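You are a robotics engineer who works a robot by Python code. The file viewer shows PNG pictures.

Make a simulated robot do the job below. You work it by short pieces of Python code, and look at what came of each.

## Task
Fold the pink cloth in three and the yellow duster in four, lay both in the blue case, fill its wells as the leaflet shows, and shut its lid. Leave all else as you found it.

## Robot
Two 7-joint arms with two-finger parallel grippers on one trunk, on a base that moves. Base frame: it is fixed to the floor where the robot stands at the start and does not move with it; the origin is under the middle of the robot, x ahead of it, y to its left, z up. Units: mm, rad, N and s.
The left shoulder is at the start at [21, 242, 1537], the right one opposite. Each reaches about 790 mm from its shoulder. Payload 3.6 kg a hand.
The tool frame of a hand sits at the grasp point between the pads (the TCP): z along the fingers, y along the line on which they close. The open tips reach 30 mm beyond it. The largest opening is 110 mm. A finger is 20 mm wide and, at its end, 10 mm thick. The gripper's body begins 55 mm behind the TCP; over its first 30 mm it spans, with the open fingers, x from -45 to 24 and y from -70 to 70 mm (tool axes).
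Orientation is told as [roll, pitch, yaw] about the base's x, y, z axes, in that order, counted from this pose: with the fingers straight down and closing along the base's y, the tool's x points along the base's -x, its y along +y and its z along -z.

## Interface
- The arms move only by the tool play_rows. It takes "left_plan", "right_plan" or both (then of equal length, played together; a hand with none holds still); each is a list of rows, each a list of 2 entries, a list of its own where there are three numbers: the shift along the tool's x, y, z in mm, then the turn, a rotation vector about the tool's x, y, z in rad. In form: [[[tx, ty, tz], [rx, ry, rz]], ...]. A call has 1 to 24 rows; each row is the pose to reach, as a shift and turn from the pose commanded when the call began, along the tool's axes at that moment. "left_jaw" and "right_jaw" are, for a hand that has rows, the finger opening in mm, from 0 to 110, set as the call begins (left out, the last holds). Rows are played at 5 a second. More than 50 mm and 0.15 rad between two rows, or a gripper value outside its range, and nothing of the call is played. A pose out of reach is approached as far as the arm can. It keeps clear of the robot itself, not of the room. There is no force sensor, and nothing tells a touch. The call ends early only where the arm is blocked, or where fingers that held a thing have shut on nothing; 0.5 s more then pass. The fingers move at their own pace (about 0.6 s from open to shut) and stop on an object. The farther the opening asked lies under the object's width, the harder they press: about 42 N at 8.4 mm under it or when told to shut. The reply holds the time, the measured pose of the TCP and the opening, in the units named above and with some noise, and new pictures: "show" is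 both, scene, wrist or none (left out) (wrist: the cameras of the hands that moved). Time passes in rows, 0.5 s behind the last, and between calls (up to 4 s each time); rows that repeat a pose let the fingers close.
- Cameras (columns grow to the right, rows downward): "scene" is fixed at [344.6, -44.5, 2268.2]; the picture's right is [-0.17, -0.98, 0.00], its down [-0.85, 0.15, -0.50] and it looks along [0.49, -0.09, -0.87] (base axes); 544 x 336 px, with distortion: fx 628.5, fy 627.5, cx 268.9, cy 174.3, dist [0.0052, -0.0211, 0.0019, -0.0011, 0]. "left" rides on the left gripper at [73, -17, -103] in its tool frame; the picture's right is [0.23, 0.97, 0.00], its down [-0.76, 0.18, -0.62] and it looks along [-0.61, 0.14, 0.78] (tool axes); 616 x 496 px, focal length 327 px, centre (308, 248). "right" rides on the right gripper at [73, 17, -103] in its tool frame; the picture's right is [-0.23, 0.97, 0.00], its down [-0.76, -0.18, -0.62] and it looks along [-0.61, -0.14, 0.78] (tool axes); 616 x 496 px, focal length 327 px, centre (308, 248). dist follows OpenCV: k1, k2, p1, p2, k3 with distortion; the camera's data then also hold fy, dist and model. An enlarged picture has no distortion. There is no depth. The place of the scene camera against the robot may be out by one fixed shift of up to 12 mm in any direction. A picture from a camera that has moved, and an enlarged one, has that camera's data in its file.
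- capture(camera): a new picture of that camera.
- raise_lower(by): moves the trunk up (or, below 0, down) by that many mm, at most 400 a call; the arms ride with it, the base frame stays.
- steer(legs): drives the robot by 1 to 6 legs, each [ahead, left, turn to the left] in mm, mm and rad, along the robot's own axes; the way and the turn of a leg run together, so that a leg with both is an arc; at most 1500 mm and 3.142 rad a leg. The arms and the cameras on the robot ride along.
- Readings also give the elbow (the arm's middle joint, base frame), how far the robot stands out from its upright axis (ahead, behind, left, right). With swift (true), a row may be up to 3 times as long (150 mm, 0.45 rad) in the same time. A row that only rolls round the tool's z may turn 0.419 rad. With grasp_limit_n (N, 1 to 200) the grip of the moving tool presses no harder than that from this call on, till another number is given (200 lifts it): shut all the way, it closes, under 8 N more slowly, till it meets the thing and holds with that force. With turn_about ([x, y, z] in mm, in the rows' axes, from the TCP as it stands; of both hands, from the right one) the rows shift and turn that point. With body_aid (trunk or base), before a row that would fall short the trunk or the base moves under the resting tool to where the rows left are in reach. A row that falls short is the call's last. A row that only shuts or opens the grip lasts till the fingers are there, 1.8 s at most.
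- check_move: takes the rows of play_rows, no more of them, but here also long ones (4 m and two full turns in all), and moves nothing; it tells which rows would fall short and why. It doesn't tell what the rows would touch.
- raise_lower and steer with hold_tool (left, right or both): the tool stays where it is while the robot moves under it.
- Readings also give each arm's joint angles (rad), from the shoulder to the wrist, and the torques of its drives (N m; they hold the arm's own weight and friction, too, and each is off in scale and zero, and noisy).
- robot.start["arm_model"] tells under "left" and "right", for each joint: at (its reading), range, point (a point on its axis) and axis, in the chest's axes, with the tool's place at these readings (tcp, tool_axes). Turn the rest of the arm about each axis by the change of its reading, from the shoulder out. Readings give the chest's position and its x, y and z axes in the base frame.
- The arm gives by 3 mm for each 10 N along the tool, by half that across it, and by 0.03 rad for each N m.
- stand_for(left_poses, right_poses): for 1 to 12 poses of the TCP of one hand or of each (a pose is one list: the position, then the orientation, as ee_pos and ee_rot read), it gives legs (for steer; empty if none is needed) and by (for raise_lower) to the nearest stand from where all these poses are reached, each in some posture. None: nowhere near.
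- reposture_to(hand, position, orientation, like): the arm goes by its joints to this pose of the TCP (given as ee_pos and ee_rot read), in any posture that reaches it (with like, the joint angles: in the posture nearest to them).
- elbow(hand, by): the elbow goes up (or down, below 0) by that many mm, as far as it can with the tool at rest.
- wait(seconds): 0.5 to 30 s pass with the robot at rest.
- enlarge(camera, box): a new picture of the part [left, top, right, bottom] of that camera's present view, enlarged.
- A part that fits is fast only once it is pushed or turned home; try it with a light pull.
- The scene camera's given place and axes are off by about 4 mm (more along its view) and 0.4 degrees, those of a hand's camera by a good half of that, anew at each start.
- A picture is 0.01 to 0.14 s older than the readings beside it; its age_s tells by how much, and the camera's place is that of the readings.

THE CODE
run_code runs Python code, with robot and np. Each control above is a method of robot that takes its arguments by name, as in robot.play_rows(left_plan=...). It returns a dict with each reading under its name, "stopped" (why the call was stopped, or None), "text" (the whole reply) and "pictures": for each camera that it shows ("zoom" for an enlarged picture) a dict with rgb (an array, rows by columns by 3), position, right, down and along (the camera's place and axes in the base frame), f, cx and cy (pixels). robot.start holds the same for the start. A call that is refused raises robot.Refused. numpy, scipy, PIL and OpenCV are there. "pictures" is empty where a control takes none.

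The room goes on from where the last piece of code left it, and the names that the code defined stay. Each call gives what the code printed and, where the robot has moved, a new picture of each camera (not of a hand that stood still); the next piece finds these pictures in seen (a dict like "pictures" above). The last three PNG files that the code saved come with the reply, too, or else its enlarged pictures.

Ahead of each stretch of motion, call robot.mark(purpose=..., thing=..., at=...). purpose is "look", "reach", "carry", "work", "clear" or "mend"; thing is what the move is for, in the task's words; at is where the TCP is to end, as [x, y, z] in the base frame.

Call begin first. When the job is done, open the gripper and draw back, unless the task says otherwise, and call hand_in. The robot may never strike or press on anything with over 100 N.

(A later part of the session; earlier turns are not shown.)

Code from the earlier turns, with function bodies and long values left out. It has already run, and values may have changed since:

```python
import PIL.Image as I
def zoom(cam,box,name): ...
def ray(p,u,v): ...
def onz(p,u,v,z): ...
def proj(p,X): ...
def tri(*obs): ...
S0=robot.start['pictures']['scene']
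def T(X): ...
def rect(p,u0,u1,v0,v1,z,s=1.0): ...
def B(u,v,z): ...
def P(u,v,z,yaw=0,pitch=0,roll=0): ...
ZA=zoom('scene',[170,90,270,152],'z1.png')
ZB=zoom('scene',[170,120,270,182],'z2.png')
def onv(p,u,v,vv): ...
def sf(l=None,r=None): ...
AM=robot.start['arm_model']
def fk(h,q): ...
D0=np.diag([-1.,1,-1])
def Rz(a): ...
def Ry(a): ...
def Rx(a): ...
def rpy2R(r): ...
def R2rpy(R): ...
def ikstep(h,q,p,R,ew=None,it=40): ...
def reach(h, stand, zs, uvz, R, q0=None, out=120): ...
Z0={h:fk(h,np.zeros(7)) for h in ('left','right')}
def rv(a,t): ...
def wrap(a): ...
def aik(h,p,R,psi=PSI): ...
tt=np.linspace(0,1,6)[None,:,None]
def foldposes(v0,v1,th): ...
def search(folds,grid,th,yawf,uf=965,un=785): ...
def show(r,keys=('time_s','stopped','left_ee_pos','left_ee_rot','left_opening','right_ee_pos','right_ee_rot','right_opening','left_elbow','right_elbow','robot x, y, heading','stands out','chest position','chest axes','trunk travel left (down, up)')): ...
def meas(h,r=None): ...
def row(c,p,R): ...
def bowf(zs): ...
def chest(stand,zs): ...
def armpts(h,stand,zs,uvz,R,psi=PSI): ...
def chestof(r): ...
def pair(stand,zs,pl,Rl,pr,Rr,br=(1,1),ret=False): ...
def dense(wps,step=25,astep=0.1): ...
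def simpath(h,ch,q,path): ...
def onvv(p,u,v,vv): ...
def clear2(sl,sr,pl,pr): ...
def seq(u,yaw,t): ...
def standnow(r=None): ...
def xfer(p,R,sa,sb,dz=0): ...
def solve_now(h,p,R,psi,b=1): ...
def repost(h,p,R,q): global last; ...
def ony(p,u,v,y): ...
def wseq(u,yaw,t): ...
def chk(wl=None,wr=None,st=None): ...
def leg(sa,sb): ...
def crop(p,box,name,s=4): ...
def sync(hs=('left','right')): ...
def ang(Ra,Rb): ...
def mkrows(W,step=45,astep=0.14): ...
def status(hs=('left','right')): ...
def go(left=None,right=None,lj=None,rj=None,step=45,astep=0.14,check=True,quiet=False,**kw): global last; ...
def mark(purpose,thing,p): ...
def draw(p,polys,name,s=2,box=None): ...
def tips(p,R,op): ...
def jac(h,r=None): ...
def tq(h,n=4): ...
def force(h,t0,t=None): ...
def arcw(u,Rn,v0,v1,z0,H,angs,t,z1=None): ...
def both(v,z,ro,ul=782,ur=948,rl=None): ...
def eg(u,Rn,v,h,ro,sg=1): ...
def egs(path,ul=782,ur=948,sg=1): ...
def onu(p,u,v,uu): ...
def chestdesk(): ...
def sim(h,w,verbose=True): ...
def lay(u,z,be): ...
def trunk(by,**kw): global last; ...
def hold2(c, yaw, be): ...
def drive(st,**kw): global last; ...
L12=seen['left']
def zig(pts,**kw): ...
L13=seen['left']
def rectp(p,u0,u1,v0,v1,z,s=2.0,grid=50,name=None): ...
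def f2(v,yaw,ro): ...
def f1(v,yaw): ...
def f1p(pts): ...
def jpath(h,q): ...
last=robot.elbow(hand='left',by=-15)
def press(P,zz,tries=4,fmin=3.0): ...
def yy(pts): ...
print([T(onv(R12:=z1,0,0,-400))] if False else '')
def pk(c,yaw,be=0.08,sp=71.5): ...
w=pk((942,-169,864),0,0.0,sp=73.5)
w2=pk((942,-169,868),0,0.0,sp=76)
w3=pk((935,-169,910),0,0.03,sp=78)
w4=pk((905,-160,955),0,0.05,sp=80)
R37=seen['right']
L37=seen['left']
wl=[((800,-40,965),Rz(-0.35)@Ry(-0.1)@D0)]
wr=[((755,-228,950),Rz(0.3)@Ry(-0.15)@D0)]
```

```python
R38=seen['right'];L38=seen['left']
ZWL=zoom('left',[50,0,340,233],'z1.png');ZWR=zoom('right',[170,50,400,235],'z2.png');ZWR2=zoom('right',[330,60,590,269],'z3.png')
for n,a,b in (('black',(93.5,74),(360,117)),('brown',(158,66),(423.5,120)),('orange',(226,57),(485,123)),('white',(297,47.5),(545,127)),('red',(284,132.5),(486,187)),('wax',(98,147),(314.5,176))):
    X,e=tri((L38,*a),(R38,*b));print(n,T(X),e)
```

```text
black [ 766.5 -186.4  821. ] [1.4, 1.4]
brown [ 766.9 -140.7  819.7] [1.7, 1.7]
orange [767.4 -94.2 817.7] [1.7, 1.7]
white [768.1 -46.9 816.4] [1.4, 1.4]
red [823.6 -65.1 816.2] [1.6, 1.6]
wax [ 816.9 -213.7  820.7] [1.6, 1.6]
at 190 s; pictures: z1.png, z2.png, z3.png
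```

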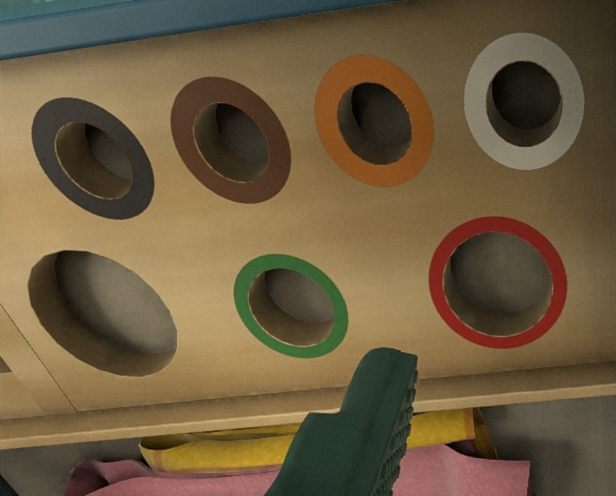

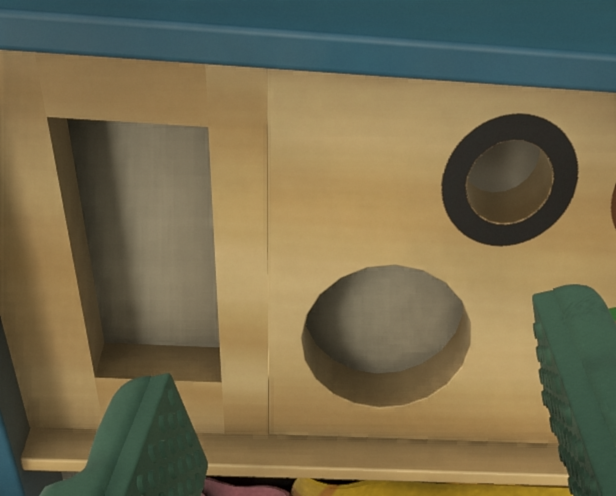

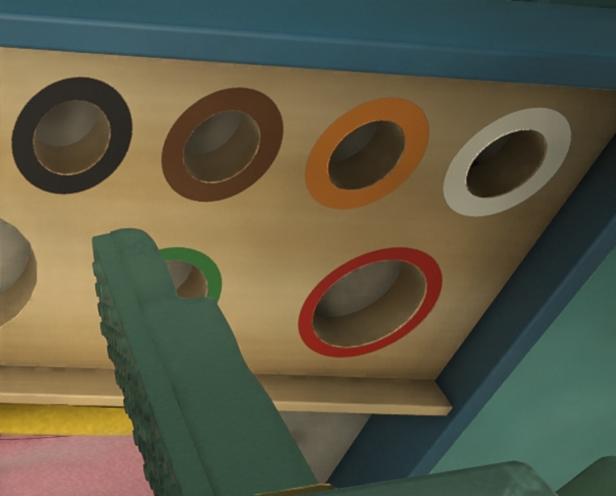

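```python
def fitcirc(p,uvs,z):
    P_=np.array([T(onz(p,u,v,z))[:2] for u,v in uvs]);A=np.c_[2*P_,np.ones(len(P_))];s=np.linalg.lstsq(A,(P_**2).sum(1),rcond=None)[0]
    r=np.sqrt(s[2]+s[0]**2+s[1]**2);return s[:2],round(2*r,1),round(np.std(np.linalg.norm(P_-s[:2],axis=1)),2)
print(T(L38['position']),T(R38['position']))
# cork well: top rim vs floor outline in right cam
for z in (822,826,830):
    print(z,'cork top',[T(onz(ZWR,*uv,z))[:2] for uv in ((48,117),(208,127),(221,381),(95,377))])
    print('   wax top',fitcirc(ZWR,((302,335),(345,277),(390,265),(445,285),(470,330),(450,380),(385,406),(325,385)),z),'tray R edge',T(onz(ZWR,25,425,z)),'tray L edge',T(onz(ZWR2,437,378,z)),T(onz(ZWR2,600,125,z)))
for z in (804,808): print(z,'cork floor',[T(onz(ZWR,*uv,z))[:2] for uv in ((68,119),(103,343),(219,347))],'wax floor',fitcirc(ZWR,((307,320),(320,352),(350,369),(385,373),(420,364),(450,342),(464,315)),z))
for z in (840,845,850): print(z,'rim',[T(onz(R38,*uv,z)) for uv in ((124,60),(178,245),(615,95),(137,62))],[T(onz(L38,*uv,z)) for uv in ((346,10),(353,290),(100,16))])
I.fromarray(np.vstack([rectp(L38,720,880,-335,0,826,3,grid=25),rectp(R38,720,880,-335,0,826,3,grid=25)])).save('m.png')
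```

```text
[ 716.5  -27.9 1060.1] [ 665.4 -236.6 1040.6]
822 cork top [array([ 755.8, -300.4]), array([ 755.9, -262.4]), array([ 832.4, -263. ]), array([ 832.7, -301. ])]
   wax top (array([ 815.2, -213.6]), np.float64(49.4), np.float64(0.19)) tray R edge [ 852.8 -325.8  822. ] tray L edge [851.7 -25.7 822. ] [752.4 -30.7 822. ]
826 cork top [array([ 754.1, -299.2]), array([ 754.2, -261.9]), array([ 829.3, -262.6]), array([ 829.7, -299.8])]
   wax top (array([ 812.5, -214. ]), np.float64(48.5), np.float64(0.19)) tray R edge [ 849.3 -324.2  826. ] tray L edge [848.3 -29.6 826. ] [750.8 -34.5 826. ]
830 cork top [array([ 752.5, -298. ]), array([ 752.6, -261.4]), array([ 826.3, -262.1]), array([ 826.6, -298.6])]
   wax top (array([ 809.7, -214.4]), np.float64(47.6), np.float64(0.18)) tray R edge [ 845.9 -322.5  830. ] tray L edge [844.9 -33.4 830. ] [749.2 -38.3 830. ]
804 cork floor [array([ 763.4, -300.6]), array([ 833. , -301.7]), array([ 832.6, -265.2])] wax floor (array([ 815.6, -213.6]), np.float64(50.1), np.float64(0.5))
808 cork floor [array([ 761.8, -299.5]), array([ 830.1, -300.6]), array([ 829.8, -264.7])] wax floor (array([ 813. , -213.9]), np.float64(49.3), np.float64(0.49))
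840 rim [array([ 732.4, -326.2,  840. ]), array([ 879. , -328.2,  840. ]), array([733.5, -35.3, 840. ]), array([ 732.9, -319.5,  840. ])] [array([749.6, -16.1, 840. ]), array([994.9, -18.7, 840. ]), array([ 736.1, -153.2,  840. ])]
845 rim [array([ 730.7, -324. ,  845. ]), array([ 873.6, -325.9,  845. ]), array([731.8, -40.4, 845. ]), array([ 731.2, -317.5,  845. ])] [array([748.9, -16.3, 845. ]), array([988.6, -18.9, 845. ]), array([ 735.6, -150.4,  845. ])]
850 rim [array([ 729. , -321.7,  850. ]), array([ 868.3, -323.6,  850. ]), array([730.1, -45.4, 850. ]), array([ 729.6, -315.4,  850. ])] [array([748.1, -16.6, 850. ]), array([982.2, -19.1, 850. ]), array([ 735.2, -147.5,  850. ])]
at 190 s; pictures: m.png
```

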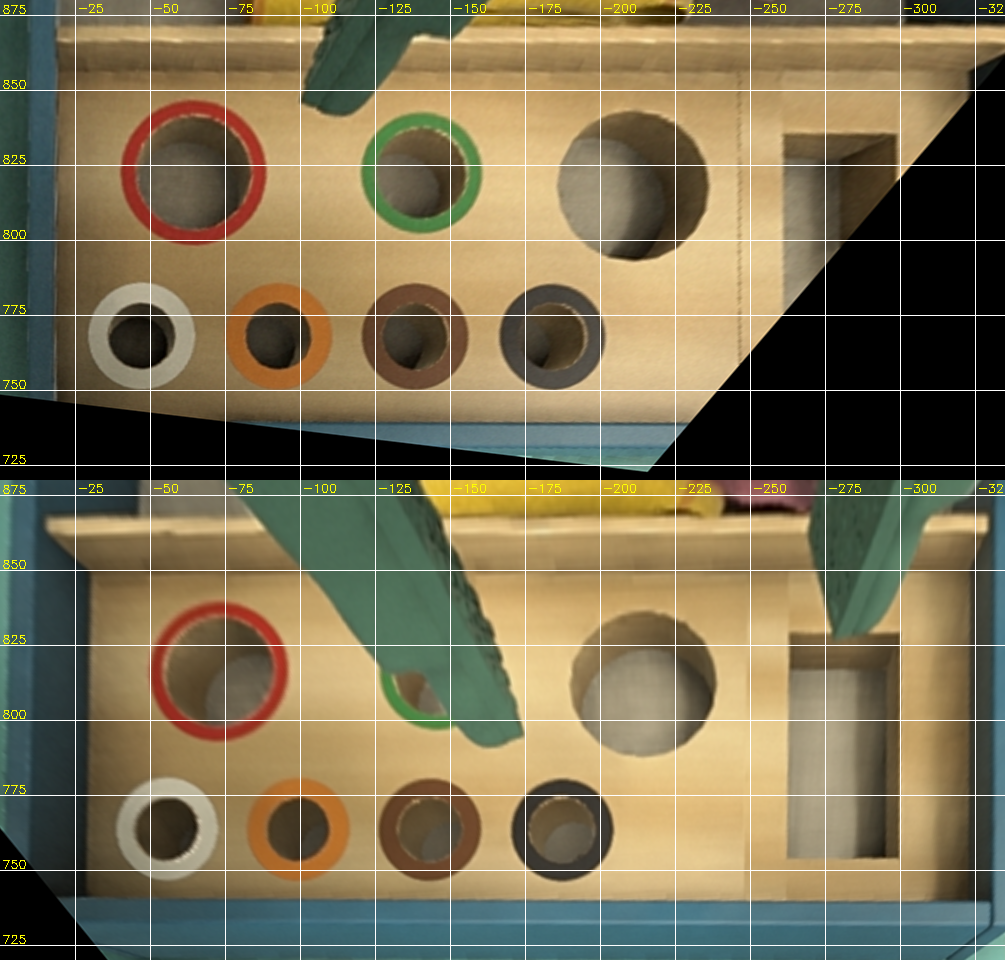

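```python
def cyl(p,top,low,wpx,zt=799):
    # top: centre of top face, low: lowest point of base rim, wpx: body width in px
    B_=onz(p,*low,zt);o=np.array(p['position']);dist=np.linalg.norm(B_-o);
    r=wpx/2/p['f']*((B_-o)@p['along']);d=(B_-o)[:2];d/=np.linalg.norm(d);C=B_[:2]+d*r
    o,dd=ray(p,*top);t=((C-o[:2])@dd[:2])/(dd[:2]@dd[:2]);X=o+t*dd
    return T(np.r_[C,zt])[:2],round(2*r,1),round(X[2]-zt,1)
IT=dict(oil=cyl(ZA,(198,56),(209,145),54),polish=cyl(ZA,(367,65),(372,160),70),orange=cyl(ZA,(338,193),(343,270),38),black=cyl(ZA,(436,202),(439,279),39),
 white=cyl(ZB,(102,214),(115,289),40),brown=cyl(ZB,(230,176),(239,252),39),wax=cyl(ZB,(432,197),(435,272),94))
for k,v in IT.items(): print(k,v)
b1=T(onz(ZB,62,143,799));b2=T(onz(ZB,203,116,799));print('cork base',b1,b2,np.linalg.norm(b1-b2))
for h in (40,45,50): print(h,[T(onz(ZB,*uv,799+h))[:2] for uv in ((41,41),(185,13),(196,62),(53,90))])
print('leaflet',T(onz(S0,266,187,799)),[T(onv(S0,287,83,v)) for v in (420,425)],'back wall',T(onz(ZA,240,0,799)),T(onz(ZA,543,88,799)))
print('leaflet L12',[T(onv(L12,*uv,414)) for uv in ((226,106),(226,0))],T(onv(L13,175,0,414)))
print('lid',[T(onv(R12,*uv,vv)) for uv,vv in (((217,273),-16),((203,276),-22),((165,28),-16))])
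```

```text
oil (array([1235.7,  662.2]), np.float64(28.6), np.float64(59.6))
polish (array([1261.2,  578.3]), np.float64(37.0), np.float64(59.1))
orange (array([1183.7,  563.3]), np.float64(19.7), np.float64(56.3))
black (array([1196.3,  514.2]), np.float64(20.2), np.float64(56.2))
white (array([1043.4,  631.9]), np.float64(20.1), np.float64(56.3))
brown (array([1085.3,  581. ]), np.float64(19.7), np.float64(57.1))
wax (array([1122.1,  488.4]), np.float64(47.4), np.float64(33.8))
cork base [1105.1  687.   799. ] [1145.7  625.3  799. ] 73.80081294864189
40 [array([1136.2,  707.5]), array([1177.7,  645.4]), array([1152. ,  628.2]), array([1111.1,  689.4])]
45 [array([1133.4,  705.5]), array([1174.7,  643.6]), array([1149.1,  626.5]), array([1108.4,  687.5])]
50 [array([1130.5,  703.5]), array([1171.7,  641.8]), array([1146.1,  624.8]), array([1105.6,  685.5])]
leaflet [1068.   421.9  799. ] [array([1209.1,  420. , 1076.3]), array([1224.8,  425. , 1055.4])] back wall [1317.5  676.9  799. ] [1319.8  501.8  799. ]
leaflet L12 [array([1059.5,  414. ,  804.9]), array([1140. ,  414. ,  923.9])] [1129.6  414.   926.8]
Traceback (most recent call last):
  File "code126", line 14, in <module>
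    print('lid',[T(onv(R12,*uv,vv)) for uv,vv in (((217,273),-16),((203,276),-22),((165,28),-16))])
                       ^^^
NameError: name 'R12' is not defined
at 190 s; pictures: none, as the robot has not moved
```

```python
ITEM={k:dict(c=v[0]+[-4,-6],r=v[1]/2,h=v[2]) for k,v in IT.items()}
ITEM['cork']=dict(c=np.array([1135.,659]),r=18,h=49,ax=np.arctan2(0.835,-0.55))
WELL=dict(polish=(823,-64.5),oil=(822.5,-140.5),wax=(818,-211),cork=(797,-279.5),white=(768,-47.5),orange=(768,-93),brown=(768,-138.5),black=(768,-184))
def boxd(P_,lo,hi):
    d=np.maximum(np.maximum(lo-P_,P_-hi),0);return np.linalg.norm(d,axis=-1)
def slab(P_,o,a,L,v0,v1,t0=0,t1=6):
    e=np.array([np.sin(a),0,np.cos(a)]);n=np.array([np.cos(a),0,-np.sin(a)]);X=P_-[o[0],0,o[1]]
    return boxd(np.stack([X@e,X[:,1],X@n],-1),np.array([0,v0,t0]),np.array([L,v1,t1]))
LIDA=0.33
def envd(P_):
    return dict(wall=725-P_[:,1],back=1312-P_[:,0],leaf=slab(P_,(1060,803),0.58,315,-10,414),lid=slab(P_,(1040,845),LIDA,320,-327,-13,0,50),
      post=boxd(P_,np.array([840,-440,0]),np.array([900,-380,2500])),table=boxd(P_,np.array([695,-370,770]),np.array([1312,725,803])))
gx=np.array([[x,y,z] for x in (-46,-10,26) for y in (-67,-33,0,33,67) for z in (-55,-90,-125)],float)
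def handpts(h,p,R,op=50):
    s=-17 if h=='left' else 17
    cam=np.array([[73+a,s+b,-103+c] for a in (-24,24) for b in (-24,24) for c in (-24,24)],float)
    fing=np.array([[x,sg*(op/2+y),z] for x in (-10,10) for sg in (1,-1) for y,z in ((0,30),(10,30),(0,10),(20,5),(0,-20),(22,-25),(22,-50))],float)
    return p+np.vstack([gx,cam])@R.T,p+fing@R.T
def clearance(h,ch,s,path,items=(),op=50):
    worst={};S=ch[1]@Z0[h][2][1]+ch[0]
    for i,(p,R) in enumerate(path):
        body,fing=handpts(h,p,R,op);E,W=s['E'][i],s['W'][i]
        P_=np.vstack([body,fing,S+(E-S)*tt[0][2:],E+(W-E)*tt[0][1:],[p-150*R[:,2]]]);rad=np.r_[np.zeros(len(body)+len(fing)),[60,60,62,68],[58,52,52,52,58],48]
        for k,d in envd(P_).items(): worst[k]=min(worst.get(k,999),(d-rad).min())
        for k in items:
            it=ITEM[k];cs=[it['c']] if k!='cork' else [it['c']+t*np.array([np.cos(it['ax']),np.sin(it['ax'])]) for t in (-22,0,22)]
            for c in cs:
                d=np.hypot(np.maximum(np.linalg.norm(P_[:,:2]-c,axis=1)-it['r']-(4 if k=='cork' else 0),0),np.maximum(P_[:,2]-803-it['h'],0))-rad
                worst[k]=min(worst.get(k,999),d.min())
    return {k:round(float(v)) for k,v in worst.items() if v<30}
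def gpose(c,zbase,hg,az,lean):
    R=Rz(az)@Ry(-lean)@D0
    return np.array([c[0],c[1],zbase+hg])-20*R[:,2],R
# name: (grip height, pick azimuth, lean, place azimuth, opening)
GR=dict(polish=(37,0.3,0.5,-0.7,62),oil=(37,1.05,0.5,-0.8,54),wax=(33,0.1,0.35,-0.9,72),cork=(41,ITEM['cork']['ax'],0.4,0.0,58),black=(45,-0.3,0.35,-0.8,40),brown=(45,0.4,0.35,-0.8,44),orange=(45,0.4,0.35,-0.8,44),white=(45,0.8,0.35,-0.8,44))
def up(w,dz,d=(0,0)): return (w[0]+[d[0],d[1],dz],w[1])
def trip(k):
    hg,az,ln,azp,op=GR[k];g=gpose(ITEM[k]['c'],803,hg,az,ln);pl_=gpose(WELL[k],808,hg,azp,ln)
    mid=gpose((940,330),895,hg,az+(azp-az)*0.4,ln)
    return [up(g,75),g,up(g,85),mid,up(pl_,75),pl_,up(pl_,65),mid]
def cycle(st,zs,psi,order,verbose=True):
    ch=chest(st,zs);q=None;left=list(ITEM);tot=0
    for k in order:
        w=trip(k)
        if q is None:
            a=armpts('left',st,zs,*w[-1],np.array([psi]));q=a[0][1,0];prev=w[-1]
        left.remove(k);path=dense([prev]+w,step=30,astep=0.12);s=simpath('left',ch,q,path);q=s['Q'][-1];prev=w[-1]
        print('  ',k,'err',s['err'].max().round(),s['mg'].min(0).round(2).tolist(),clearance('left',ch,s,path,left,GR[k][4]))
ORDER=['polish','oil','wax','cork','black','brown','orange','white']
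for st,zs,psi in (((585,115,-0.95),1230,0.9),((585,115,-0.95),1290,0.7)):
    print(st,zs,psi);cycle(st,zs,psi,ORDER)
```

```text
(585, 115, -0.95) 1230 0.9
   polish err 214.0 [0.02, 0.02, 1.18, 0.02, 1.47, 0.97, 1.51] {'back': 30, 'leaf': 14, 'table': 23, 'oil': 22}
   oil err 225.0 [0.02, 0.02, 1.2, 0.02, 1.62, 0.75, 1.22] {'back': 20, 'table': 23, 'orange': 25, 'black': 22, 'cork': 22}
   wax err 288.0 [0.02, 0.02, 1.25, 0.02, 1.31, 0.28, 1.5] {'leaf': 3, 'table': 20}
   cork err 365.0 [0.02, 0.02, 1.19, 0.02, 0.92, 0.26, 0.02] {'wall': 18, 'table': 28}
   black err 686.0 [0.02, 0.02, 0.21, 0.02, 1.01, 0.73, 0.02] {'leaf': 12, 'orange': 3}
   brown err 258.0 [0.02, 0.02, 1.11, 0.02, 1.22, 0.33, 1.14] {'white': 11}
   orange err 258.0 [0.02, 0.02, 1.16, 0.02, 1.31, 0.52, 1.32] {}
   white err 231.0 [0.02, 0.02, 1.08, 0.02, 1.35, 0.75, 1.42] {}
(585, 115, -0.95) 1290 0.7
   polish err 128.0 [0.02, 0.02, 1.28, 0.02, 1.64, 1.21, 1.87] {'back': 30, 'leaf': 14, 'table': 23, 'oil': 22}
   oil err 141.0 [0.02, 0.02, 1.31, 0.02, 1.81, 1.05, 1.56] {'back': 20, 'table': 23, 'orange': 25, 'black': 22, 'cork': 22}
   wax err 160.0 [0.02, 0.02, 1.45, 0.02, 1.49, 0.7, 1.77] {'leaf': 3, 'table': 20}
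   cork err 98.0 [0.02, 0.02, 1.19, 0.02, 1.44, 0.02, 0.13] {'wall': 18, 'table': 28}
   black err 191.0 [0.02, 0.02, 1.37, 0.02, 1.18, 0.42, 0.53] {'leaf': 12, 'orange': 3}
   brown err 178.0 [0.02, 0.02, 1.25, 0.02, 1.45, 0.73, 1.56] {'white': 11}
   orange err 167.0 [0.02, 0.02, 1.32, 0.02, 1.46, 0.85, 1.72] {}
   white err 157.0 [0.02, 0.02, 1.23, 0.02, 1.51, 0.99, 1.79] {}
at 190 s; pictures: none, as the robot has not moved
```

```python
import inspect, time
for h in ['left','right']:
    print(h,[ (j['range']) for j in robot.start['arm_model'][h]['joints']] if 'joints' in robot.start['arm_model'][h] else robot.start['arm_model'][h])
r=robot.capture(camera='scene'); I.fromarray(r['pictures']['scene']['rgb']).resize((1088,672),I.LANCZOS).save('s.png')
r=robot.capture(camera='left'); I.fromarray(r['pictures']['left']['rgb']).save('l.png')
r=robot.capture(camera='right'); I.fromarray(r['pictures']['right']['rgb']).save('r.png')
print(r['text'])
```

```text
left {'at': [0.05131, 0.01571, -0.01606, 1.74184, 0.83322, -2.2499, 0.83078], 'range': [[-1.15192, 2.96706], [-0.40143, 2.56563], [-2.56563, 2.56563], [0.03491, 2.51327], [-2.86234, 2.86234], [-2.86234, 2.86234], [-3.00197, 3.00197]], 'point': [[19.6, 173.7, 0.3], [19.6, 241.7, 0.3], [24.4, 243.2, -93.2], [64.8, 246.1, -309.8], [161.1, 244.8, -317.9], [352.1, 241.2, -274.8], [352.1, 240.8, -329.8]], 'axis': [[0.0, -1.0, 0.0], [0.9987, 0.0, 0.0515], [-0.0515, -0.0158, 0.9985], [-0.0152, -0.9997, -0.0166], [-0.9752, 0.0185, -0.2204], [-0.638, -0.5812, 0.5051], [0.0006, 0.0078, 1.0]], 'slides': [False, False, False, False, False, False, False], 'tcp': [352.0, 239.7, -464.8], 'tool_axes': [[-1.0, -0.002, 0.0006], [-0.002, 1.0, -0.0078], [-0.0006, -0.0078, -1.0]]}
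right {'at': [0.08674, -0.07959, 0.07487, 1.70676, 2.25374, 2.22582, 2.26369], 'range': [[-1.15192, 2.96706], [-0.40143, 2.56563], [-2.56563, 2.56563], [0.03491, 2.51327], [-2.86234, 2.86234], [-2.86234, 2.86234], [-3.00197, 3.00197]], 'point': [[19.6, -173.7, 0.3], [19.6, -241.7, 0.3], [27.7, -234.3, -92.7], [75.6, -219.1, -307.2], [171.7, -224.9, -315.8], [362.3, -241.4, -273.8], [362.7, -241.8, -328.8]], 'axis': [[0.0, -1.0, 0.0], [-0.9962, 0.0, -0.0869], [0.0867, 0.0796, -0.9931], [-0.0676, -0.994, -0.0856], [0.973, -0.0846, 0.2146], [0.6717, 0.5471, -0.4994], [0.0074, -0.0077, -0.9999]], 'slides': [False, False, False, False, False, False, False], 'tcp': [363.7, -242.9, -463.8], 'tool_axes': [[-1.0, 0.0031, -0.0075], [0.0032, 1.0, -0.0077], [0.0074, -0.0077, -0.9999]]}
taken
at 190 s; pictures: s.png, l.png, r.png
```

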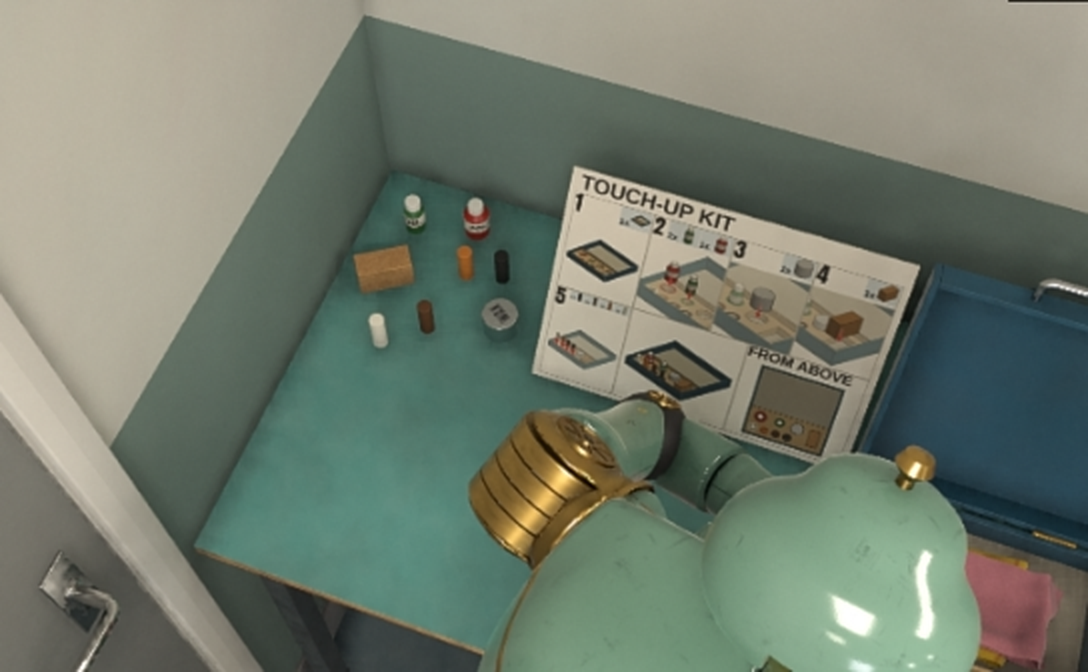

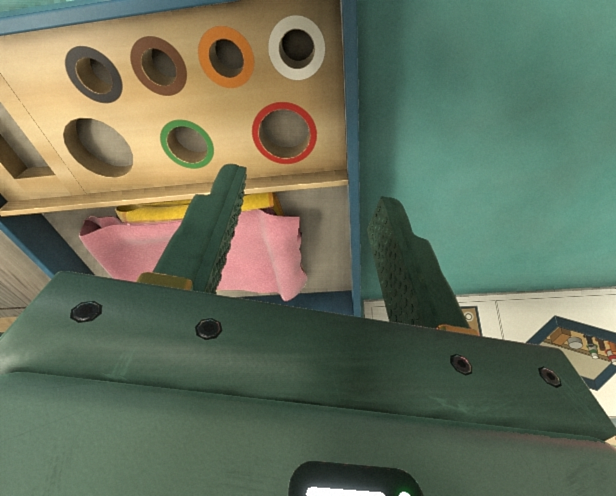

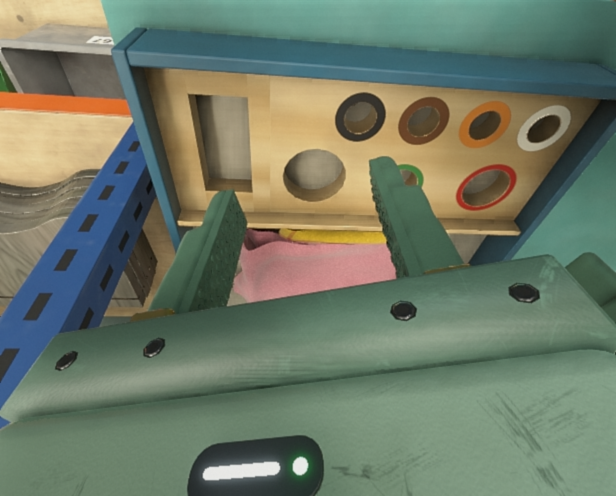

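```python
print(last['text'])
p=zoom('scene',[260,78,465,240],'leaf.png')
p=zoom('scene',[165,85,275,185],'items.png')
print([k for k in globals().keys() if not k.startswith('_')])
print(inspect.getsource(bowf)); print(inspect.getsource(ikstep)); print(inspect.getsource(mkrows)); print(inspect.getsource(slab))
```

```text
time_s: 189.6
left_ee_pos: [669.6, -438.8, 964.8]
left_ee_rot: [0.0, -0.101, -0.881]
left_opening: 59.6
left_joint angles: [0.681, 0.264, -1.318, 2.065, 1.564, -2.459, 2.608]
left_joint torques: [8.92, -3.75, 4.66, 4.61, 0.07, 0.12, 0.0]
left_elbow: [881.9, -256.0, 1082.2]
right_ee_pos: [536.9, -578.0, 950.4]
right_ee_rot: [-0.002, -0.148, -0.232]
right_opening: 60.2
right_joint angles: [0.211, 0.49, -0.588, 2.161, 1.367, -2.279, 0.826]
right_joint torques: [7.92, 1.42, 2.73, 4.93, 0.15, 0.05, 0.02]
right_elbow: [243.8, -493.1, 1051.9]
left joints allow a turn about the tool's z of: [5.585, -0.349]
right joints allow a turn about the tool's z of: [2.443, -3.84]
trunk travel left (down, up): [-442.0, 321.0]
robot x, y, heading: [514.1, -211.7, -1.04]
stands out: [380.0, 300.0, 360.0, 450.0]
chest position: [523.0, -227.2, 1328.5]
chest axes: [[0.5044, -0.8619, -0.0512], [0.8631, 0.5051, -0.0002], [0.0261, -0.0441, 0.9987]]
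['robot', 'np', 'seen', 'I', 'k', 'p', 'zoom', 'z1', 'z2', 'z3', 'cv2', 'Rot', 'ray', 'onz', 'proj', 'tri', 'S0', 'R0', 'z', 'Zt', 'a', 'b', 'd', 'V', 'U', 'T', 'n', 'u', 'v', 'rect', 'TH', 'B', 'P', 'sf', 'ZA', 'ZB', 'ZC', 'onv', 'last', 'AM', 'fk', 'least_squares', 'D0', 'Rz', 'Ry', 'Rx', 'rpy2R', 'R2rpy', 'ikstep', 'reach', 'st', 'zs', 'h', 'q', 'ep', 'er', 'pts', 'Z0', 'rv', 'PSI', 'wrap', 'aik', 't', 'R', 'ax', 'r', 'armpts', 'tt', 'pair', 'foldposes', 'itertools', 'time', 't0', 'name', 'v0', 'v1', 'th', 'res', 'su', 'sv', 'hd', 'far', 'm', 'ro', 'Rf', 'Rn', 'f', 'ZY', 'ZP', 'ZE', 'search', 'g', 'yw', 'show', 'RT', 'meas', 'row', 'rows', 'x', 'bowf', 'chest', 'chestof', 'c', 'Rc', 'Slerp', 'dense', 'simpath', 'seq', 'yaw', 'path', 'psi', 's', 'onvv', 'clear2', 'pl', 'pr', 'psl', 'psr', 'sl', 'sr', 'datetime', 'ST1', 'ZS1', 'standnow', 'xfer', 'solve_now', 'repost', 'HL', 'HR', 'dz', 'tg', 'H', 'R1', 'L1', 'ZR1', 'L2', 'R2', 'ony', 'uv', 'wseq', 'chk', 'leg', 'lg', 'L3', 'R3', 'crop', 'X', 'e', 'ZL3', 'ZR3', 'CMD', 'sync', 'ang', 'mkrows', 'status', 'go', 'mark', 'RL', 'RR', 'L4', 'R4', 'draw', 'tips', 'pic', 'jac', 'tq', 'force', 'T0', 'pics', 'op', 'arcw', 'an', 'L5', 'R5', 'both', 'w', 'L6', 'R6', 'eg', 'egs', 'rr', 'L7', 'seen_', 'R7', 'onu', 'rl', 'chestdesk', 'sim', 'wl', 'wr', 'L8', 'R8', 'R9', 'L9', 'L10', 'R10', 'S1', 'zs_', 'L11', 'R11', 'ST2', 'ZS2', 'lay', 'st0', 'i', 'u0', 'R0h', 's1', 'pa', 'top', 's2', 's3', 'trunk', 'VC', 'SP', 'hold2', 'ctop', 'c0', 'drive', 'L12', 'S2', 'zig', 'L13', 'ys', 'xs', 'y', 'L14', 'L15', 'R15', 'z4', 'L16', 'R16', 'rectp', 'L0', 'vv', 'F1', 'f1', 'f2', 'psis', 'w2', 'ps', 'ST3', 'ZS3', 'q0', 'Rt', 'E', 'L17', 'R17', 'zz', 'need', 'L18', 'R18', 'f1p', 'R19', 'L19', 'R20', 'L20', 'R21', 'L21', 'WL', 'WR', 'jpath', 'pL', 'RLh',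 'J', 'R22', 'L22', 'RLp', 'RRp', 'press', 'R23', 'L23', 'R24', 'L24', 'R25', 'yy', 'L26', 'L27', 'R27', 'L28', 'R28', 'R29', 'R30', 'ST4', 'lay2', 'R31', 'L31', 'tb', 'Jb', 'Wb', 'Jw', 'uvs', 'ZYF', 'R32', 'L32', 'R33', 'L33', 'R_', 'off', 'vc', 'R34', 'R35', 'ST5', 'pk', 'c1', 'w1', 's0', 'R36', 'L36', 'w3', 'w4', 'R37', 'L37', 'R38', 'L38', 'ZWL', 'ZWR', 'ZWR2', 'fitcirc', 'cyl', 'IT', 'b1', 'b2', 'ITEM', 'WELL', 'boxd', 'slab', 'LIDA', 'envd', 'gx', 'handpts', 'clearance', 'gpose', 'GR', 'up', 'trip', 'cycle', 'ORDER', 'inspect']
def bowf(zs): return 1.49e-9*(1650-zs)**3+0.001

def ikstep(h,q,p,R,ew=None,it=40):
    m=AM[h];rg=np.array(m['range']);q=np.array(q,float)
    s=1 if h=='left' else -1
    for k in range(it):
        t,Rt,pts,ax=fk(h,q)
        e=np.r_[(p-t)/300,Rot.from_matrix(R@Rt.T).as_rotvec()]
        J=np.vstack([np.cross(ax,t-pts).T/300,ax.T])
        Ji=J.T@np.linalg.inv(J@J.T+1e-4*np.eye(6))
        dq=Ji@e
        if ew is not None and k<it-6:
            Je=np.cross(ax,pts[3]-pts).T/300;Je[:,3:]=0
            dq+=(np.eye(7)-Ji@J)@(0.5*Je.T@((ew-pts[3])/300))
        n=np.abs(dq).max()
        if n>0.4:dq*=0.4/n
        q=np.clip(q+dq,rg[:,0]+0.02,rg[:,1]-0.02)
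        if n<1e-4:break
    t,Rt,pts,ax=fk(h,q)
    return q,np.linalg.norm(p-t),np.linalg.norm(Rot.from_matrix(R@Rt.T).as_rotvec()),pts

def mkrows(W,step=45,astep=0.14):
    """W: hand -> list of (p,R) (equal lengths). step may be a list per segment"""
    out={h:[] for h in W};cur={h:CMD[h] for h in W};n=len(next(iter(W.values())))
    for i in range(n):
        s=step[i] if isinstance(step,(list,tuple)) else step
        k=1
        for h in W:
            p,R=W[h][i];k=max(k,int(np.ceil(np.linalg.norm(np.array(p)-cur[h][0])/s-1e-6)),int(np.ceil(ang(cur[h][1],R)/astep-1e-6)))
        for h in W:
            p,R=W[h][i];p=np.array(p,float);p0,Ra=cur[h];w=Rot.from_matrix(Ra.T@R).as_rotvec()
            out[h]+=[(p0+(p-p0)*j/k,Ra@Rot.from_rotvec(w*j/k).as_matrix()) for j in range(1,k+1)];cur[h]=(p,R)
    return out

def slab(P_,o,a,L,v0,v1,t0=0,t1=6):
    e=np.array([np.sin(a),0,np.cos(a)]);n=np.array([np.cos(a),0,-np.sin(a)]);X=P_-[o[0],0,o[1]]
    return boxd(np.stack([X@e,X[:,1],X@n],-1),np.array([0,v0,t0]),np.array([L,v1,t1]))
at 190 s; pictures: leaf.png, items.png
```

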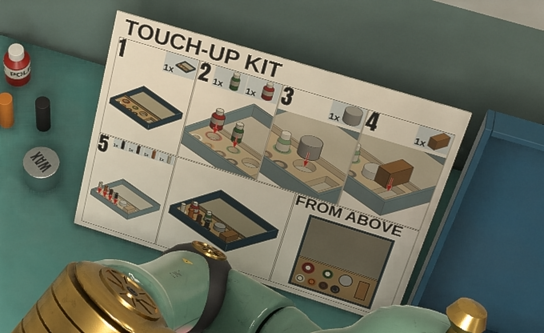

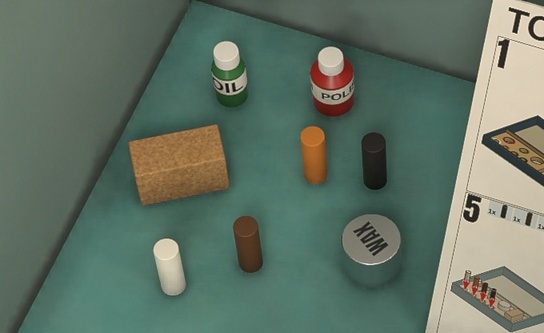

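```python
def rodb(a,t):
    K=np.zeros(a.shape[:-1]+(3,3));K[...,0,1]=-a[...,2];K[...,0,2]=a[...,1];K[...,1,0]=a[...,2];K[...,1,2]=-a[...,0];K[...,2,0]=-a[...,1];K[...,2,1]=a[...,0]
    return np.eye(3)+np.sin(t)[...,None,None]*K+(1-np.cos(t))[...,None,None]*(K@K)
def fkb(h,q):
    m=AM[h];n=len(q);R=np.tile(np.eye(3),(n,1,1));t=np.zeros((n,3));pts=[];axs=[]
    for i in range(7):
        p=R@np.array(m['point'][i])+t;a0=np.array(m['axis'][i]);a=R@(a0/np.linalg.norm(a0))
        pts.append(p);axs.append(a);Q=rodb(a,q[:,i]-m['at'][i]);R=Q@R;t=np.einsum('nij,nj->ni',Q,t-p)+p
    return R@np.array(m['tcp'])+t,R@np.array(m['tool_axes']).T,np.stack(pts,1),np.stack(axs,1)
def simb(h,C,RC,q,path,it=2):
    rg=np.array(AM[h]['range']);Q=[];E=[];W=[];er=[]
    for p,R in path:
        pc=np.einsum('nji,nj->ni',RC,p-C);Rc_=np.transpose(RC,(0,2,1))@R
        for k in range(it+1):
            t,Rt,pts,ax=fkb(h,q);M=Rc_@np.transpose(Rt,(0,2,1))
            w=0.5*np.stack([M[:,2,1]-M[:,1,2],M[:,0,2]-M[:,2,0],M[:,1,0]-M[:,0,1]],-1)
            e=np.c_[(pc-t)/300,w]
            if k==it:break
            J=np.transpose(np.concatenate([np.cross(ax,t[:,None]-pts)/300,ax],-1),(0,2,1))
            dq=np.einsum('nji,nj->ni',J,np.linalg.solve(J@np.transpose(J,(0,2,1))+1e-4*np.eye(6),e[...,None])[...,0])
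            dq*=np.minimum(1,0.4/(np.abs(dq).max(1,keepdims=True)+1e-9));q=np.clip(q+dq,rg[:,0]+0.02,rg[:,1]-0.02)
        Q.append(q);E.append(np.einsum('nij,nj->ni',RC,pts[:,3])+C);W.append(np.einsum('nij,nj->ni',RC,pts[:,5])+C);er.append(300*np.linalg.norm(e[:,:3],axis=1)+100*np.linalg.norm(w,axis=1))
    Q=np.array(Q);return dict(Q=Q,E=np.array(E),W=np.array(W),err=np.array(er),mg=np.minimum(Q-rg[:,0],rg[:,1]-Q))
def handclear(p,R,op,items,h='left'):
    body,fing=handpts(h,p,R,op);P_=np.vstack([body,fing,[p-150*R[:,2]],[p-190*R[:,2]]]);rad=np.r_[np.zeros(len(body)+len(fing)),48,58]
    w={k:(d-rad).min() for k,d in envd(P_).items() if k!='table'}
    for k in items:
        it=ITEM[k];cs=[it['c']] if k!='cork' else [it['c']+t*np.array([np.cos(it['ax']),np.sin(it['ax'])]) for t in (-22,0,22)]
        for c in cs:
            d=np.hypot(np.maximum(np.linalg.norm(P_[:,:2]-c,axis=1)-it['r']-(4 if k=='cork' else 0),0),np.maximum(P_[:,2]-803-it['h'],0))-rad
            w[k]=min(w.get(k,999),d.min())
    k=min(w,key=w.get);return k,round(float(w[k]))
print(gx.min(0),gx.max(0))
left=list(ORDER)
for k in ORDER:
    left.remove(k);print(k)
    for ln in (0.2,0.35,0.5,0.65):
        azs=np.arange(-0.6,1.7,0.25) if k!='cork' else [2.153,0.582,-0.988]
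        print('  ',ln,[(round(float(az),2),)+handclear(*gpose(ITEM[k]['c'],803,GR[k][0],az,ln),GR[k][4] if not(k=='cork' and az==0.582) else 90,left) for az in azs])
```

```text
[ -46.  -67. -125.] [ 26.  67. -55.]
polish
   0.2 [(-0.6, 'back', -8), (-0.35, 'back', 4), (-0.1, 'back', 18), (0.15, 'back', 15), (0.4, 'back', 1), (0.65, 'back', -10), (0.9, 'back', -16), (1.15, 'back', -19), (1.4, 'back', -16), (1.65, 'back', -16)]
   0.35 [(-0.6, 'back', 3), (-0.35, 'back', 15), (-0.1, 'oil', 21), (0.15, 'oil', 22), (0.4, 'back', 13), (0.65, 'back', 0), (0.9, 'back', -9), (1.15, 'back', -13), (1.4, 'back', -14), (1.65, 'back', -18)]
   0.5 [(-0.6, 'back', 13), (-0.35, 'oil', 18), (-0.1, 'oil', 18), (0.15, 'oil', 22), (0.4, 'oil', 23), (0.65, 'back', 11), (0.9, 'back', 0), (1.15, 'back', -8), (1.4, 'back', -12), (1.65, 'back', -19)]
   0.65 [(-0.6, 'cork', 8), (-0.35, 'cork', 8), (-0.1, 'oil', 15), (0.15, 'oil', 22), (0.4, 'oil', 23), (0.65, 'back', 19), (0.9, 'leaf', 2), (1.15, 'leaf', -16), (1.4, 'leaf', -14), (1.65, 'back', -21)]
oil
   0.2 [(-0.6, 'wall', -17), (-0.35, 'wall', -13), (-0.1, 'wall', -3), (0.15, 'wall', -2), (0.4, 'wall', -5), (0.65, 'wall', -3), (0.9, 'wall', 4), (1.15, 'back', 7), (1.4, 'back', 9), (1.65, 'back', 9)]
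   0.35 [(-0.6, 'wall', -30), (-0.35, 'wall', -20), (-0.1, 'wall', -5), (0.15, 'wall', 0), (0.4, 'wall', 0), (0.65, 'wall', 5), (0.9, 'wall', 13), (1.15, 'back', 12), (1.4, 'back', 11), (1.65, 'back', 8)]
   0.5 [(-0.6, 'wall', -46), (-0.35, 'wall', -26), (-0.1, 'wall', -7), (0.15, 'wall', 2), (0.4, 'wall', 5), (0.65, 'wall', 13), (0.9, 'wall', 24), (1.15, 'back', 17), (1.4, 'back', 14), (1.65, 'back', 6)]
   0.65 [(-0.6, 'wall', -61), (-0.35, 'wall', -33), (-0.1, 'wall', -9), (0.15, 'wall', 4), (0.4, 'wall', 10), (0.65, 'wall', 21), (0.9, 'black', 10), (1.15, 'black', 12), (1.4, 'black', 7), (1.65, 'back', 5)]
wax
   0.2 [(-0.6, 'leaf', 18), (-0.35, 'leaf', 10), (-0.1, 'leaf', 0), (0.15, 'leaf', 7), (0.4, 'leaf', 5), (0.65, 'leaf', 0), (0.9, 'leaf', 6), (1.15, 'leaf', 3), (1.4, 'leaf', 0), (1.65, 'leaf', 0)]
   0.35 [(-0.6, 'leaf', 20), (-0.35, 'leaf', 14), (-0.1, 'leaf', 8), (0.15, 'leaf', 5), (0.4, 'leaf', 1), (0.65, 'leaf', 2), (0.9, 'leaf', 5), (1.15, 'leaf', 3), (1.4, 'leaf', 0), (1.65, 'leaf', 0)]
   0.5 [(-0.6, 'leaf', 22), (-0.35, 'leaf', 15), (-0.1, 'leaf', 14), (0.15, 'leaf', 6), (0.4, 'leaf', 3), (0.65, 'leaf', 0), (0.9, 'leaf', 4), (1.15, 'leaf', 1), (1.4, 'leaf', 0), (1.65, 'leaf', -2)]
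   0.65 [(-0.6, 'brown', 22), (-0.35, 'leaf', 16), (-0.1, 'leaf', 15), (0.15, 'leaf', 8), (0.4, 'leaf', 1), (0.65, 'leaf', 0), (0.9, 'leaf', 5), (1.15, 'leaf', 0), (1.4, 'leaf', 0), (1.65, 'leaf', -11)]
cork
   0.2 [(2.15, 'wall', 4), (0.58, 'wall', -7), (-0.99, 'wall', -42)]
   0.35 [(2.15, 'wall', 15), (0.58, 'wall', 0), (-0.99, 'wall', -56)]
   0.5 [(2.15, 'wall', 25), (0.58, 'wall', 8), (-0.99, 'wall', -76)]
   0.65 [(2.15, 'orange', 21), (0.58, 'wall', 12), (-0.99, 'wall', -98)]
black
   0.2 [(-0.6, 'orange', 16), (-0.35, 'orange', 6), (-0.1, 'orange', 1), (0.15, 'orange', 3), (0.4, 'orange', 5), (0.65, 'orange', 7), (0.9, 'leaf', 5), (1.15, 'leaf', 0), (1.4, 'leaf', 4), (1.65, 'leaf', 0)]
   0.35 [(-0.6, 'orange', 15), (-0.35, 'orange', 4), (-0.1, 'orange', 0), (0.15, 'orange', 4), (0.4, 'orange', 6), (0.65, 'leaf', 0), (0.9, 'leaf', 4), (1.15, 'leaf', -3), (1.4, 'leaf', -18), (1.65, 'leaf', -30)]
   0.5 [(-0.6, 'orange', 13), (-0.35, 'orange', 3), (-0.1, 'orange', 0), (0.15, 'orange', 5), (0.4, 'leaf', 3), (0.65, 'leaf', 4), (0.9, 'leaf', 1), (1.15, 'leaf', -17), (1.4, 'leaf', -32), (1.65, 'leaf', -50)]
   0.65 [(-0.6, 'brown', 10), (-0.35, 'orange', 2), (-0.1, 'orange', 0), (0.15, 'orange', 6), (0.4, 'leaf', 0), (0.65, 'leaf', 0), (0.9, 'leaf', -4), (1.15, 'leaf', -25), (1.4, 'leaf', -45), (1.65, 'leaf', -58)]
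brown
   0.2 [(-0.6, 'white', 42), (-0.35, 'white', 35), (-0.1, 'white', 24), (0.15, 'white', 16), (0.4, 'white', 12), (0.65, 'white', 16), (0.9, 'white', 14), (1.15, 'white', 19), (1.4, 'white', 26), (1.65, 'white', 33)]
   0.35 [(-0.6, 'white', 38), (-0.35, 'white', 33), (-0.1, 'white', 22), (0.15, 'white', 14), (0.4, 'white', 11), (0.65, 'white', 16), (0.9, 'white', 16), (1.15, 'white', 21), (1.4, 'white', 25), (1.65, 'leaf', 31)]
   0.5 [(-0.6, 'white', 32), (-0.35, 'white', 28), (-0.1, 'white', 21), (0.15, 'white', 13), (0.4, 'white', 11), (0.65, 'white', 16), (0.9, 'white', 17), (1.15, 'white', 21), (1.4, 'white', 24), (1.65, 'leaf', 12)]
   0.65 [(-0.6, 'wall', 20), (-0.35, 'white', 22), (-0.1, 'white', 19), (0.15, 'white', 12), (0.4, 'white', 11), (0.65, 'white', 15), (0.9, 'white', 18), (1.15, 'white', 21), (1.4, 'leaf', 19), (1.65, 'leaf', 0)]
orange
   0.2 [(-0.6, 'back', 70), (-0.35, 'leaf', 73), (-0.1, 'leaf', 75), (0.15, 'leaf', 71), (0.4, 'leaf', 63), (0.65, 'leaf', 47), (0.9, 'leaf', 28), (1.15, 'leaf', 14), (1.4, 'leaf', 22), (1.65, 'leaf', 19)]
   0.35 [(-0.6, 'white', 54), (-0.35, 'white', 53), (-0.1, 'white', 64), (0.15, 'leaf', 70), (0.4, 'leaf', 57), (0.65, 'leaf', 40), (0.9, 'leaf', 20), (1.15, 'leaf', 0), (1.4, 'leaf', 9), (1.65, 'leaf', 16)]
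   0.5 [(-0.6, 'white', 34), (-0.35, 'white', 32), (-0.1, 'white', 49), (0.15, 'leaf', 68), (0.4, 'leaf', 53), (0.65, 'leaf', 34), (0.9, 'leaf', 15), (1.15, 'leaf', 2), (1.4, 'leaf', 0), (1.65, 'leaf', -11)]
   0.65 [(-0.6, 'white', 18), (-0.35, 'white', 14), (-0.1, 'white', 39), (0.15, 'white', 65), (0.4, 'leaf', 48), (0.65, 'leaf', 28), (0.9, 'leaf', 16), (1.15, 'leaf', 8), (1.4, 'leaf', -19), (1.65, 'leaf', -40)]
white
   0.2 [(-0.6, 'wall', 13), (-0.35, 'wall', 18), (-0.1, 'wall', 27), (0.15, 'wall', 28), (0.4, 'wall', 26), (0.65, 'wall', 28), (0.9, 'wall', 34), (1.15, 'wall', 44), (1.4, 'wall', 58), (1.65, 'wall', 64)]
   0.35 [(-0.6, 'wall', 0), (-0.35, 'wall', 11), (-0.1, 'wall', 25), (0.15, 'wall', 30), (0.4, 'wall', 31), (0.65, 'wall', 35), (0.9, 'wall', 44), (1.15, 'wall', 56), (1.4, 'wall', 71), (1.65, 'wall', 76)]
   0.5 [(-0.6, 'wall', -16), (-0.35, 'wall', 5), (-0.1, 'wall', 23), (0.15, 'wall', 32), (0.4, 'wall', 36), (0.65, 'wall', 43), (0.9, 'wall', 54), (1.15, 'wall', 68), (1.4, 'wall', 80), (1.65, 'leaf', 74)]
   0.65 [(-0.6, 'wall', -31), (-0.35, 'wall', -2), (-0.1, 'wall', 22), (0.15, 'wall', 34), (0.4, 'wall', 41), (0.65, 'wall', 51), (0.9, 'wall', 64), (1.15, 'wall', 73), (1.4, 'leaf', 76), (1.65, 'leaf', 57)]
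at 190 s; pictures: none, as the robot has not moved
```

```python
GR={'polish':(36,0.3,0.5,-0.8,60),'oil':(36,0.95,0.5,-0.8,52),'wax':(31,-0.5,0.5,-0.9,70),'cork':(41,2.153,0.4,0.0,58),'black':(45,-0.6,0.4,-0.8,40),'brown':(45,0.4,0.4,-0.8,42),'orange':(45,0.3,0.4,-0.8,42),'white':(45,0.7,0.4,-0.8,42)}
def trip(k,nxt=None):
    hg,az,ln,azp,op=GR[k];g=gpose(ITEM[k]['c'],803,hg,az,ln);pl_=gpose(WELL[k],808,hg,azp,ln)
    v1=gpose((1045,450),875,hg,az+(azp-az)*0.3,ln);v2=gpose((985,200),865,hg,az+(azp-az)*0.65,ln)
    return [v2,v1,up(g,70),g,up(g,70),v1,v2,up(pl_,70),pl_,up(pl_,55)]
def batch(cands,order,verbose=False):
    C=[];RC=[];q=[];keep=[]
    w0=trip(order[0])[0]
    for st,zs,psi in cands:
        a=armpts('left',st,zs,*w0,np.array([psi]))
        if a is None or a[3][1,0]<0.02: continue
        c,Rc=chest(st,zs);C.append(c);RC.append(Rc);q.append(a[0][1,0]);keep.append((st,zs,psi))
    C,RC,q=map(np.array,(C,RC,q));prev=w0;out={}
    for k in order:
        w=trip(k);path=dense([prev]+w,step=40,astep=0.15);s=simb('left',C,RC,q,path);q=s['Q'][-1];prev=w[-1];s['path']=path;out[k]=s
    return keep,out
t0=time.time()
cands=[((585,sv,hd),zs,ps) for sv in (40,90,140,190) for hd in (-0.4,-0.6,-0.8,-1.0,-1.2) for zs in (1280,1320,1360,1400) for ps in (-1.2,-0.6,0,0.6,1.2)]
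keep,out=batch(cands,ORDER);print(len(keep),time.time()-t0)
ER=np.array([out[k]['err'].max(0) for k in ORDER]).T;MG=np.array([out[k]['mg'].min(0) for k in ORDER]).transpose(1,0,2)
sc=np.minimum(ER,200).sum(1)-30*np.minimum(MG.min(2),0.3).sum(1)
for i in np.argsort(sc)[:20]: print(keep[i],ER[i].round(),MG[i].min(0).round(2))
```

```text
165 2.149977207183838
((585, 90, -0.4), 1280, 0.6) [  0.   0.  18. 282. 173.   0.   0.   0.] [0.  0.  0.9 0.  1.4 0.3 0.5]
((585, 140, -0.4), 1320, 1.2) [  0.   1.  36. 479. 317.   0.   0.   0.] [0.9 0.  0.9 0.2 0.9 0.3 0.5]
((585, 140, -0.4), 1280, 1.2) [  0.   9.  29. 344. 244.   0.   0.   0.] [0.3 0.  0.9 0.1 0.9 0.1 0.4]
((585, 90, -0.4), 1280, 0) [  0.  28.  70. 296. 179.   0.   0.   0.] [0.  0.  1.  0.  1.3 0.3 0.6]
((585, 140, -0.4), 1280, 0.6) [  0.   0.  87. 354. 250.   0.   0.   0.] [0.  0.  0.9 0.1 0.9 0.2 0.4]
((585, 90, -0.6), 1320, 0) [  4.  37.  39. 225.  89.  65.  50.   9.] [0.  0.  0.4 0.1 1.3 0.5 0.2]
((585, 140, -0.4), 1320, 0.6) [  0.   0. 165. 478. 234.   0.   0.   0.] [0.  0.  0.9 0.2 0.9 0.5 0.5]
((585, 140, -0.8), 1320, 0) [ 17.  40.  80. 202. 107.  26.   0.  77.] [0.  0.  0.  0.  0.9 0.5 0. ]
((585, 140, -0.4), 1320, 0) [  0.  59. 105. 482. 251.   0.   0.   0.] [0.5 0.  0.9 0.2 0.9 0.6 0.5]
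((585, 140, -0.4), 1280, 0) [  0.  59. 103. 379. 277.   0.   0.   0.] [0.6 0.  1.  0.1 1.  0.3 0.5]
((585, 190, -0.8), 1400, 0) [  0.  43.  95. 320. 215.  20.   0.  54.] [0.  0.  1.1 0.3 0.1 0.8 0. ]
((585, 90, -0.6), 1320, 0.6) [ 20.   1. 240. 225.  89.  65.  50.   9.] [0.  0.  0.4 0.1 1.2 0.5 0.2]
((585, 190, -0.8), 1400, 0.6) [  7.   1. 484. 319. 200.  18.   0.  52.] [0.  0.  1.  0.3 0.2 0.7 0. ]
((585, 140, -0.8), 1320, 0.6) [ 69.   0. 194. 202. 107.  26.   0.  77.] [0.  0.  0.  0.  0.9 0.5 0. ]
((585, 140, -0.6), 1320, 1.2) [110. 209.   0. 338. 253.   0.  11.   0.] [0.  0.  1.  0.1 1.7 0.3 0. ]
((585, 90, -0.8), 1320, 0) [ 21.  29.  87. 153. 116.  81. 129. 102.] [0.  0.  0.  0.  0.8 0.4 0. ]
((585, 90, -0.6), 1320, 1.2) [121.   1. 279. 225.  89.  65.  50.   9.] [0.  0.  0.4 0.1 1.  0.5 0.2]
((585, 90, -0.8), 1320, 0.6) [ 48.   2. 124. 153. 116.  81. 129. 102.] [0.  0.  0.  0.  0.8 0.4 0. ]
((585, 140, -0.8), 1320, 1.2) [197.   0. 196. 202. 107.  26.   0.  77.] [0.  0.  0.  0.  0.9 0.5 0. ]
((585, 140, -1.0), 1320, 0) [ 23.  27. 301. 111. 104. 129.  95. 153.] [0.  0.  0.  0.  0.8 0.4 0. ]
at 190 s; pictures: none, as the robot has not moved
```

```python
PS2=np.linspace(-2.4,2.4,49)
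def smarg(st,zs,p,R):
    a=armpts('left',st,zs,p,R,PS2)
    if a is None: return -1,None
    m=a[3][1];i=m.argmax();return m[i],PS2[i]
def keyposes():
    K={}
    for k in ORDER:
        w=trip(k);K[k+'_g']=w[3];K[k+'_p']=w[8]
    K['v1']=trip('polish')[1];K['v2']=trip('polish')[0]
    K['corkA_g']=gpose(ITEM['cork']['c']-15*np.array([np.cos(2.153),np.sin(2.153)]),803,41,2.153,0.15);K['corkA_p']=gpose((782,-279.5),808,41,0,0.15)
    K['corkB_g']=gpose(ITEM['cork']['c'],803,41,0.582,0.55);K['corkB_p']=gpose(WELL['cork'],808,41,-1.571,0.55)
    return K
K=keyposes();res=[]
names=[n for n in K if not n.startswith('cork_')]
for su in (560,590):
  for sv in (0,40,80,120,160,200):
    for hd in (-0.4,-0.6,-0.8,-1.0,-1.2,-1.4):
      for zs in (1240,1280,1320,1360,1400):
        m={n:smarg((su,sv,hd),zs,*K[n])[0] for n in names}
        base=min(v for n,v in m.items() if not n.startswith('cork'))
        res.append((base,min(m['corkA_g'],m['corkA_p']),min(m['corkB_g'],m['corkB_p']),(su,sv,hd),zs,m))
res.sort(key=lambda r:-min(r[0],max(r[1],r[2])))
for r in res[:12]: print(np.round(r[:3],2),r[3],r[4],{n:round(float(v),2) for n,v in r[5].items() if v<0.35})
res.sort(key=lambda r:-r[0]);print()
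for r in res[:6]: print(np.round(r[:3],2),r[3],r[4],{n:round(float(v),2) for n,v in r[5].items() if v<0.35})
```

```text
[ 0.2 -1.   0.3] (560, 200, -1.0) 1360 {'v1': 0.33, 'v2': 0.23, 'corkA_p': -1.0, 'corkB_p': 0.34}
[ 0.2 -1.   0.3] (590, 200, -1.0) 1360 {'black_p': 0.31, 'v1': 0.27, 'v2': 0.19, 'corkA_p': -1.0, 'corkB_p': 0.29}
[ 0.2 -1.   0.6] (560, 200, -1.2) 1360 {'v1': 0.29, 'v2': 0.18, 'corkA_g': -1.0, 'corkA_p': -1.0}
[ 0.2 -1.   0.2] (590, 160, -0.8) 1360 {'wax_p': 0.26, 'black_p': 0.23, 'v2': 0.22, 'corkA_p': -1.0, 'corkB_p': 0.17}
[ 0.2 -1.   0.5] (590, 160, -1.0) 1360 {'v1': 0.32, 'v2': 0.17, 'corkA_p': -1.0}
[ 0.1 -1.   0.6] (590, 200, -1.2) 1360 {'v1': 0.24, 'v2': 0.15, 'corkA_p': -1.0}
[ 0.1 -1.   0.2] (590, 120, -0.6) 1320 {'wax_p': 0.25, 'black_p': 0.21, 'brown_p': 0.34, 'v1': 0.33, 'v2': 0.12, 'corkA_p': -1.0, 'corkB_p': 0.17}
[ 0.1 -1.   0.3] (560, 160, -0.8) 1320 {'black_p': 0.33, 'v1': 0.32, 'v2': 0.12, 'corkA_p': -1.0, 'corkB_p': 0.31}
[ 0.2 -1.   0.1] (560, 200, -0.8) 1320 {'wax_p': 0.23, 'black_p': 0.2, 'brown_p': 0.34, 'v1': 0.26, 'v2': 0.16, 'corkA_p': -1.0, 'corkB_p': 0.11}
[ 0.1 -1.   0.5] (560, 120, -0.8) 1320 {'v2': 0.1, 'corkA_g': -1.0, 'corkA_p': -1.0}
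[ 0.1 -1.   0.1] (560, 160, -0.6) 1280 {'wax_p': 0.19, 'black_p': 0.15, 'brown_p': 0.29, 'v1': 0.23, 'v2': 0.09, 'corkA_p': -1.0, 'corkB_p': 0.1}
[ 0.1 -1.   0.4] (560, 200, -1.0) 1320 {'v1': 0.28, 'v2': 0.08, 'corkA_p': -1.0}

[ 0.2 -1.  -1. ] (590, 200, -1.0) 1400 {'wax_p': 0.25, 'black_p': 0.24, 'v1': 0.26, 'v2': 0.34, 'corkA_p': -1.0, 'corkB_p': -1.0}
[ 0.2 -1.   0.3] (560, 200, -1.0) 1360 {'v1': 0.33, 'v2': 0.23, 'corkA_p': -1.0, 'corkB_p': 0.34}
[ 0.2 -1.   0.2] (590, 160, -0.8) 1360 {'wax_p': 0.26, 'black_p': 0.23, 'v2': 0.22, 'corkA_p': -1.0, 'corkB_p': 0.17}
[ 0.2 -1.   0.3] (590, 200, -1.0) 1360 {'black_p': 0.31, 'v1': 0.27, 'v2': 0.19, 'corkA_p': -1.0, 'corkB_p': 0.29}
[ 0.2 -1.   0.6] (560, 200, -1.2) 1360 {'v1': 0.29, 'v2': 0.18, 'corkA_g': -1.0, 'corkA_p': -1.0}
[ 0.2 -1.   0.5] (590, 160, -1.0) 1360 {'v1': 0.32, 'v2': 0.17, 'corkA_p': -1.0}
at 190 s; pictures: none, as the robot has not moved
```

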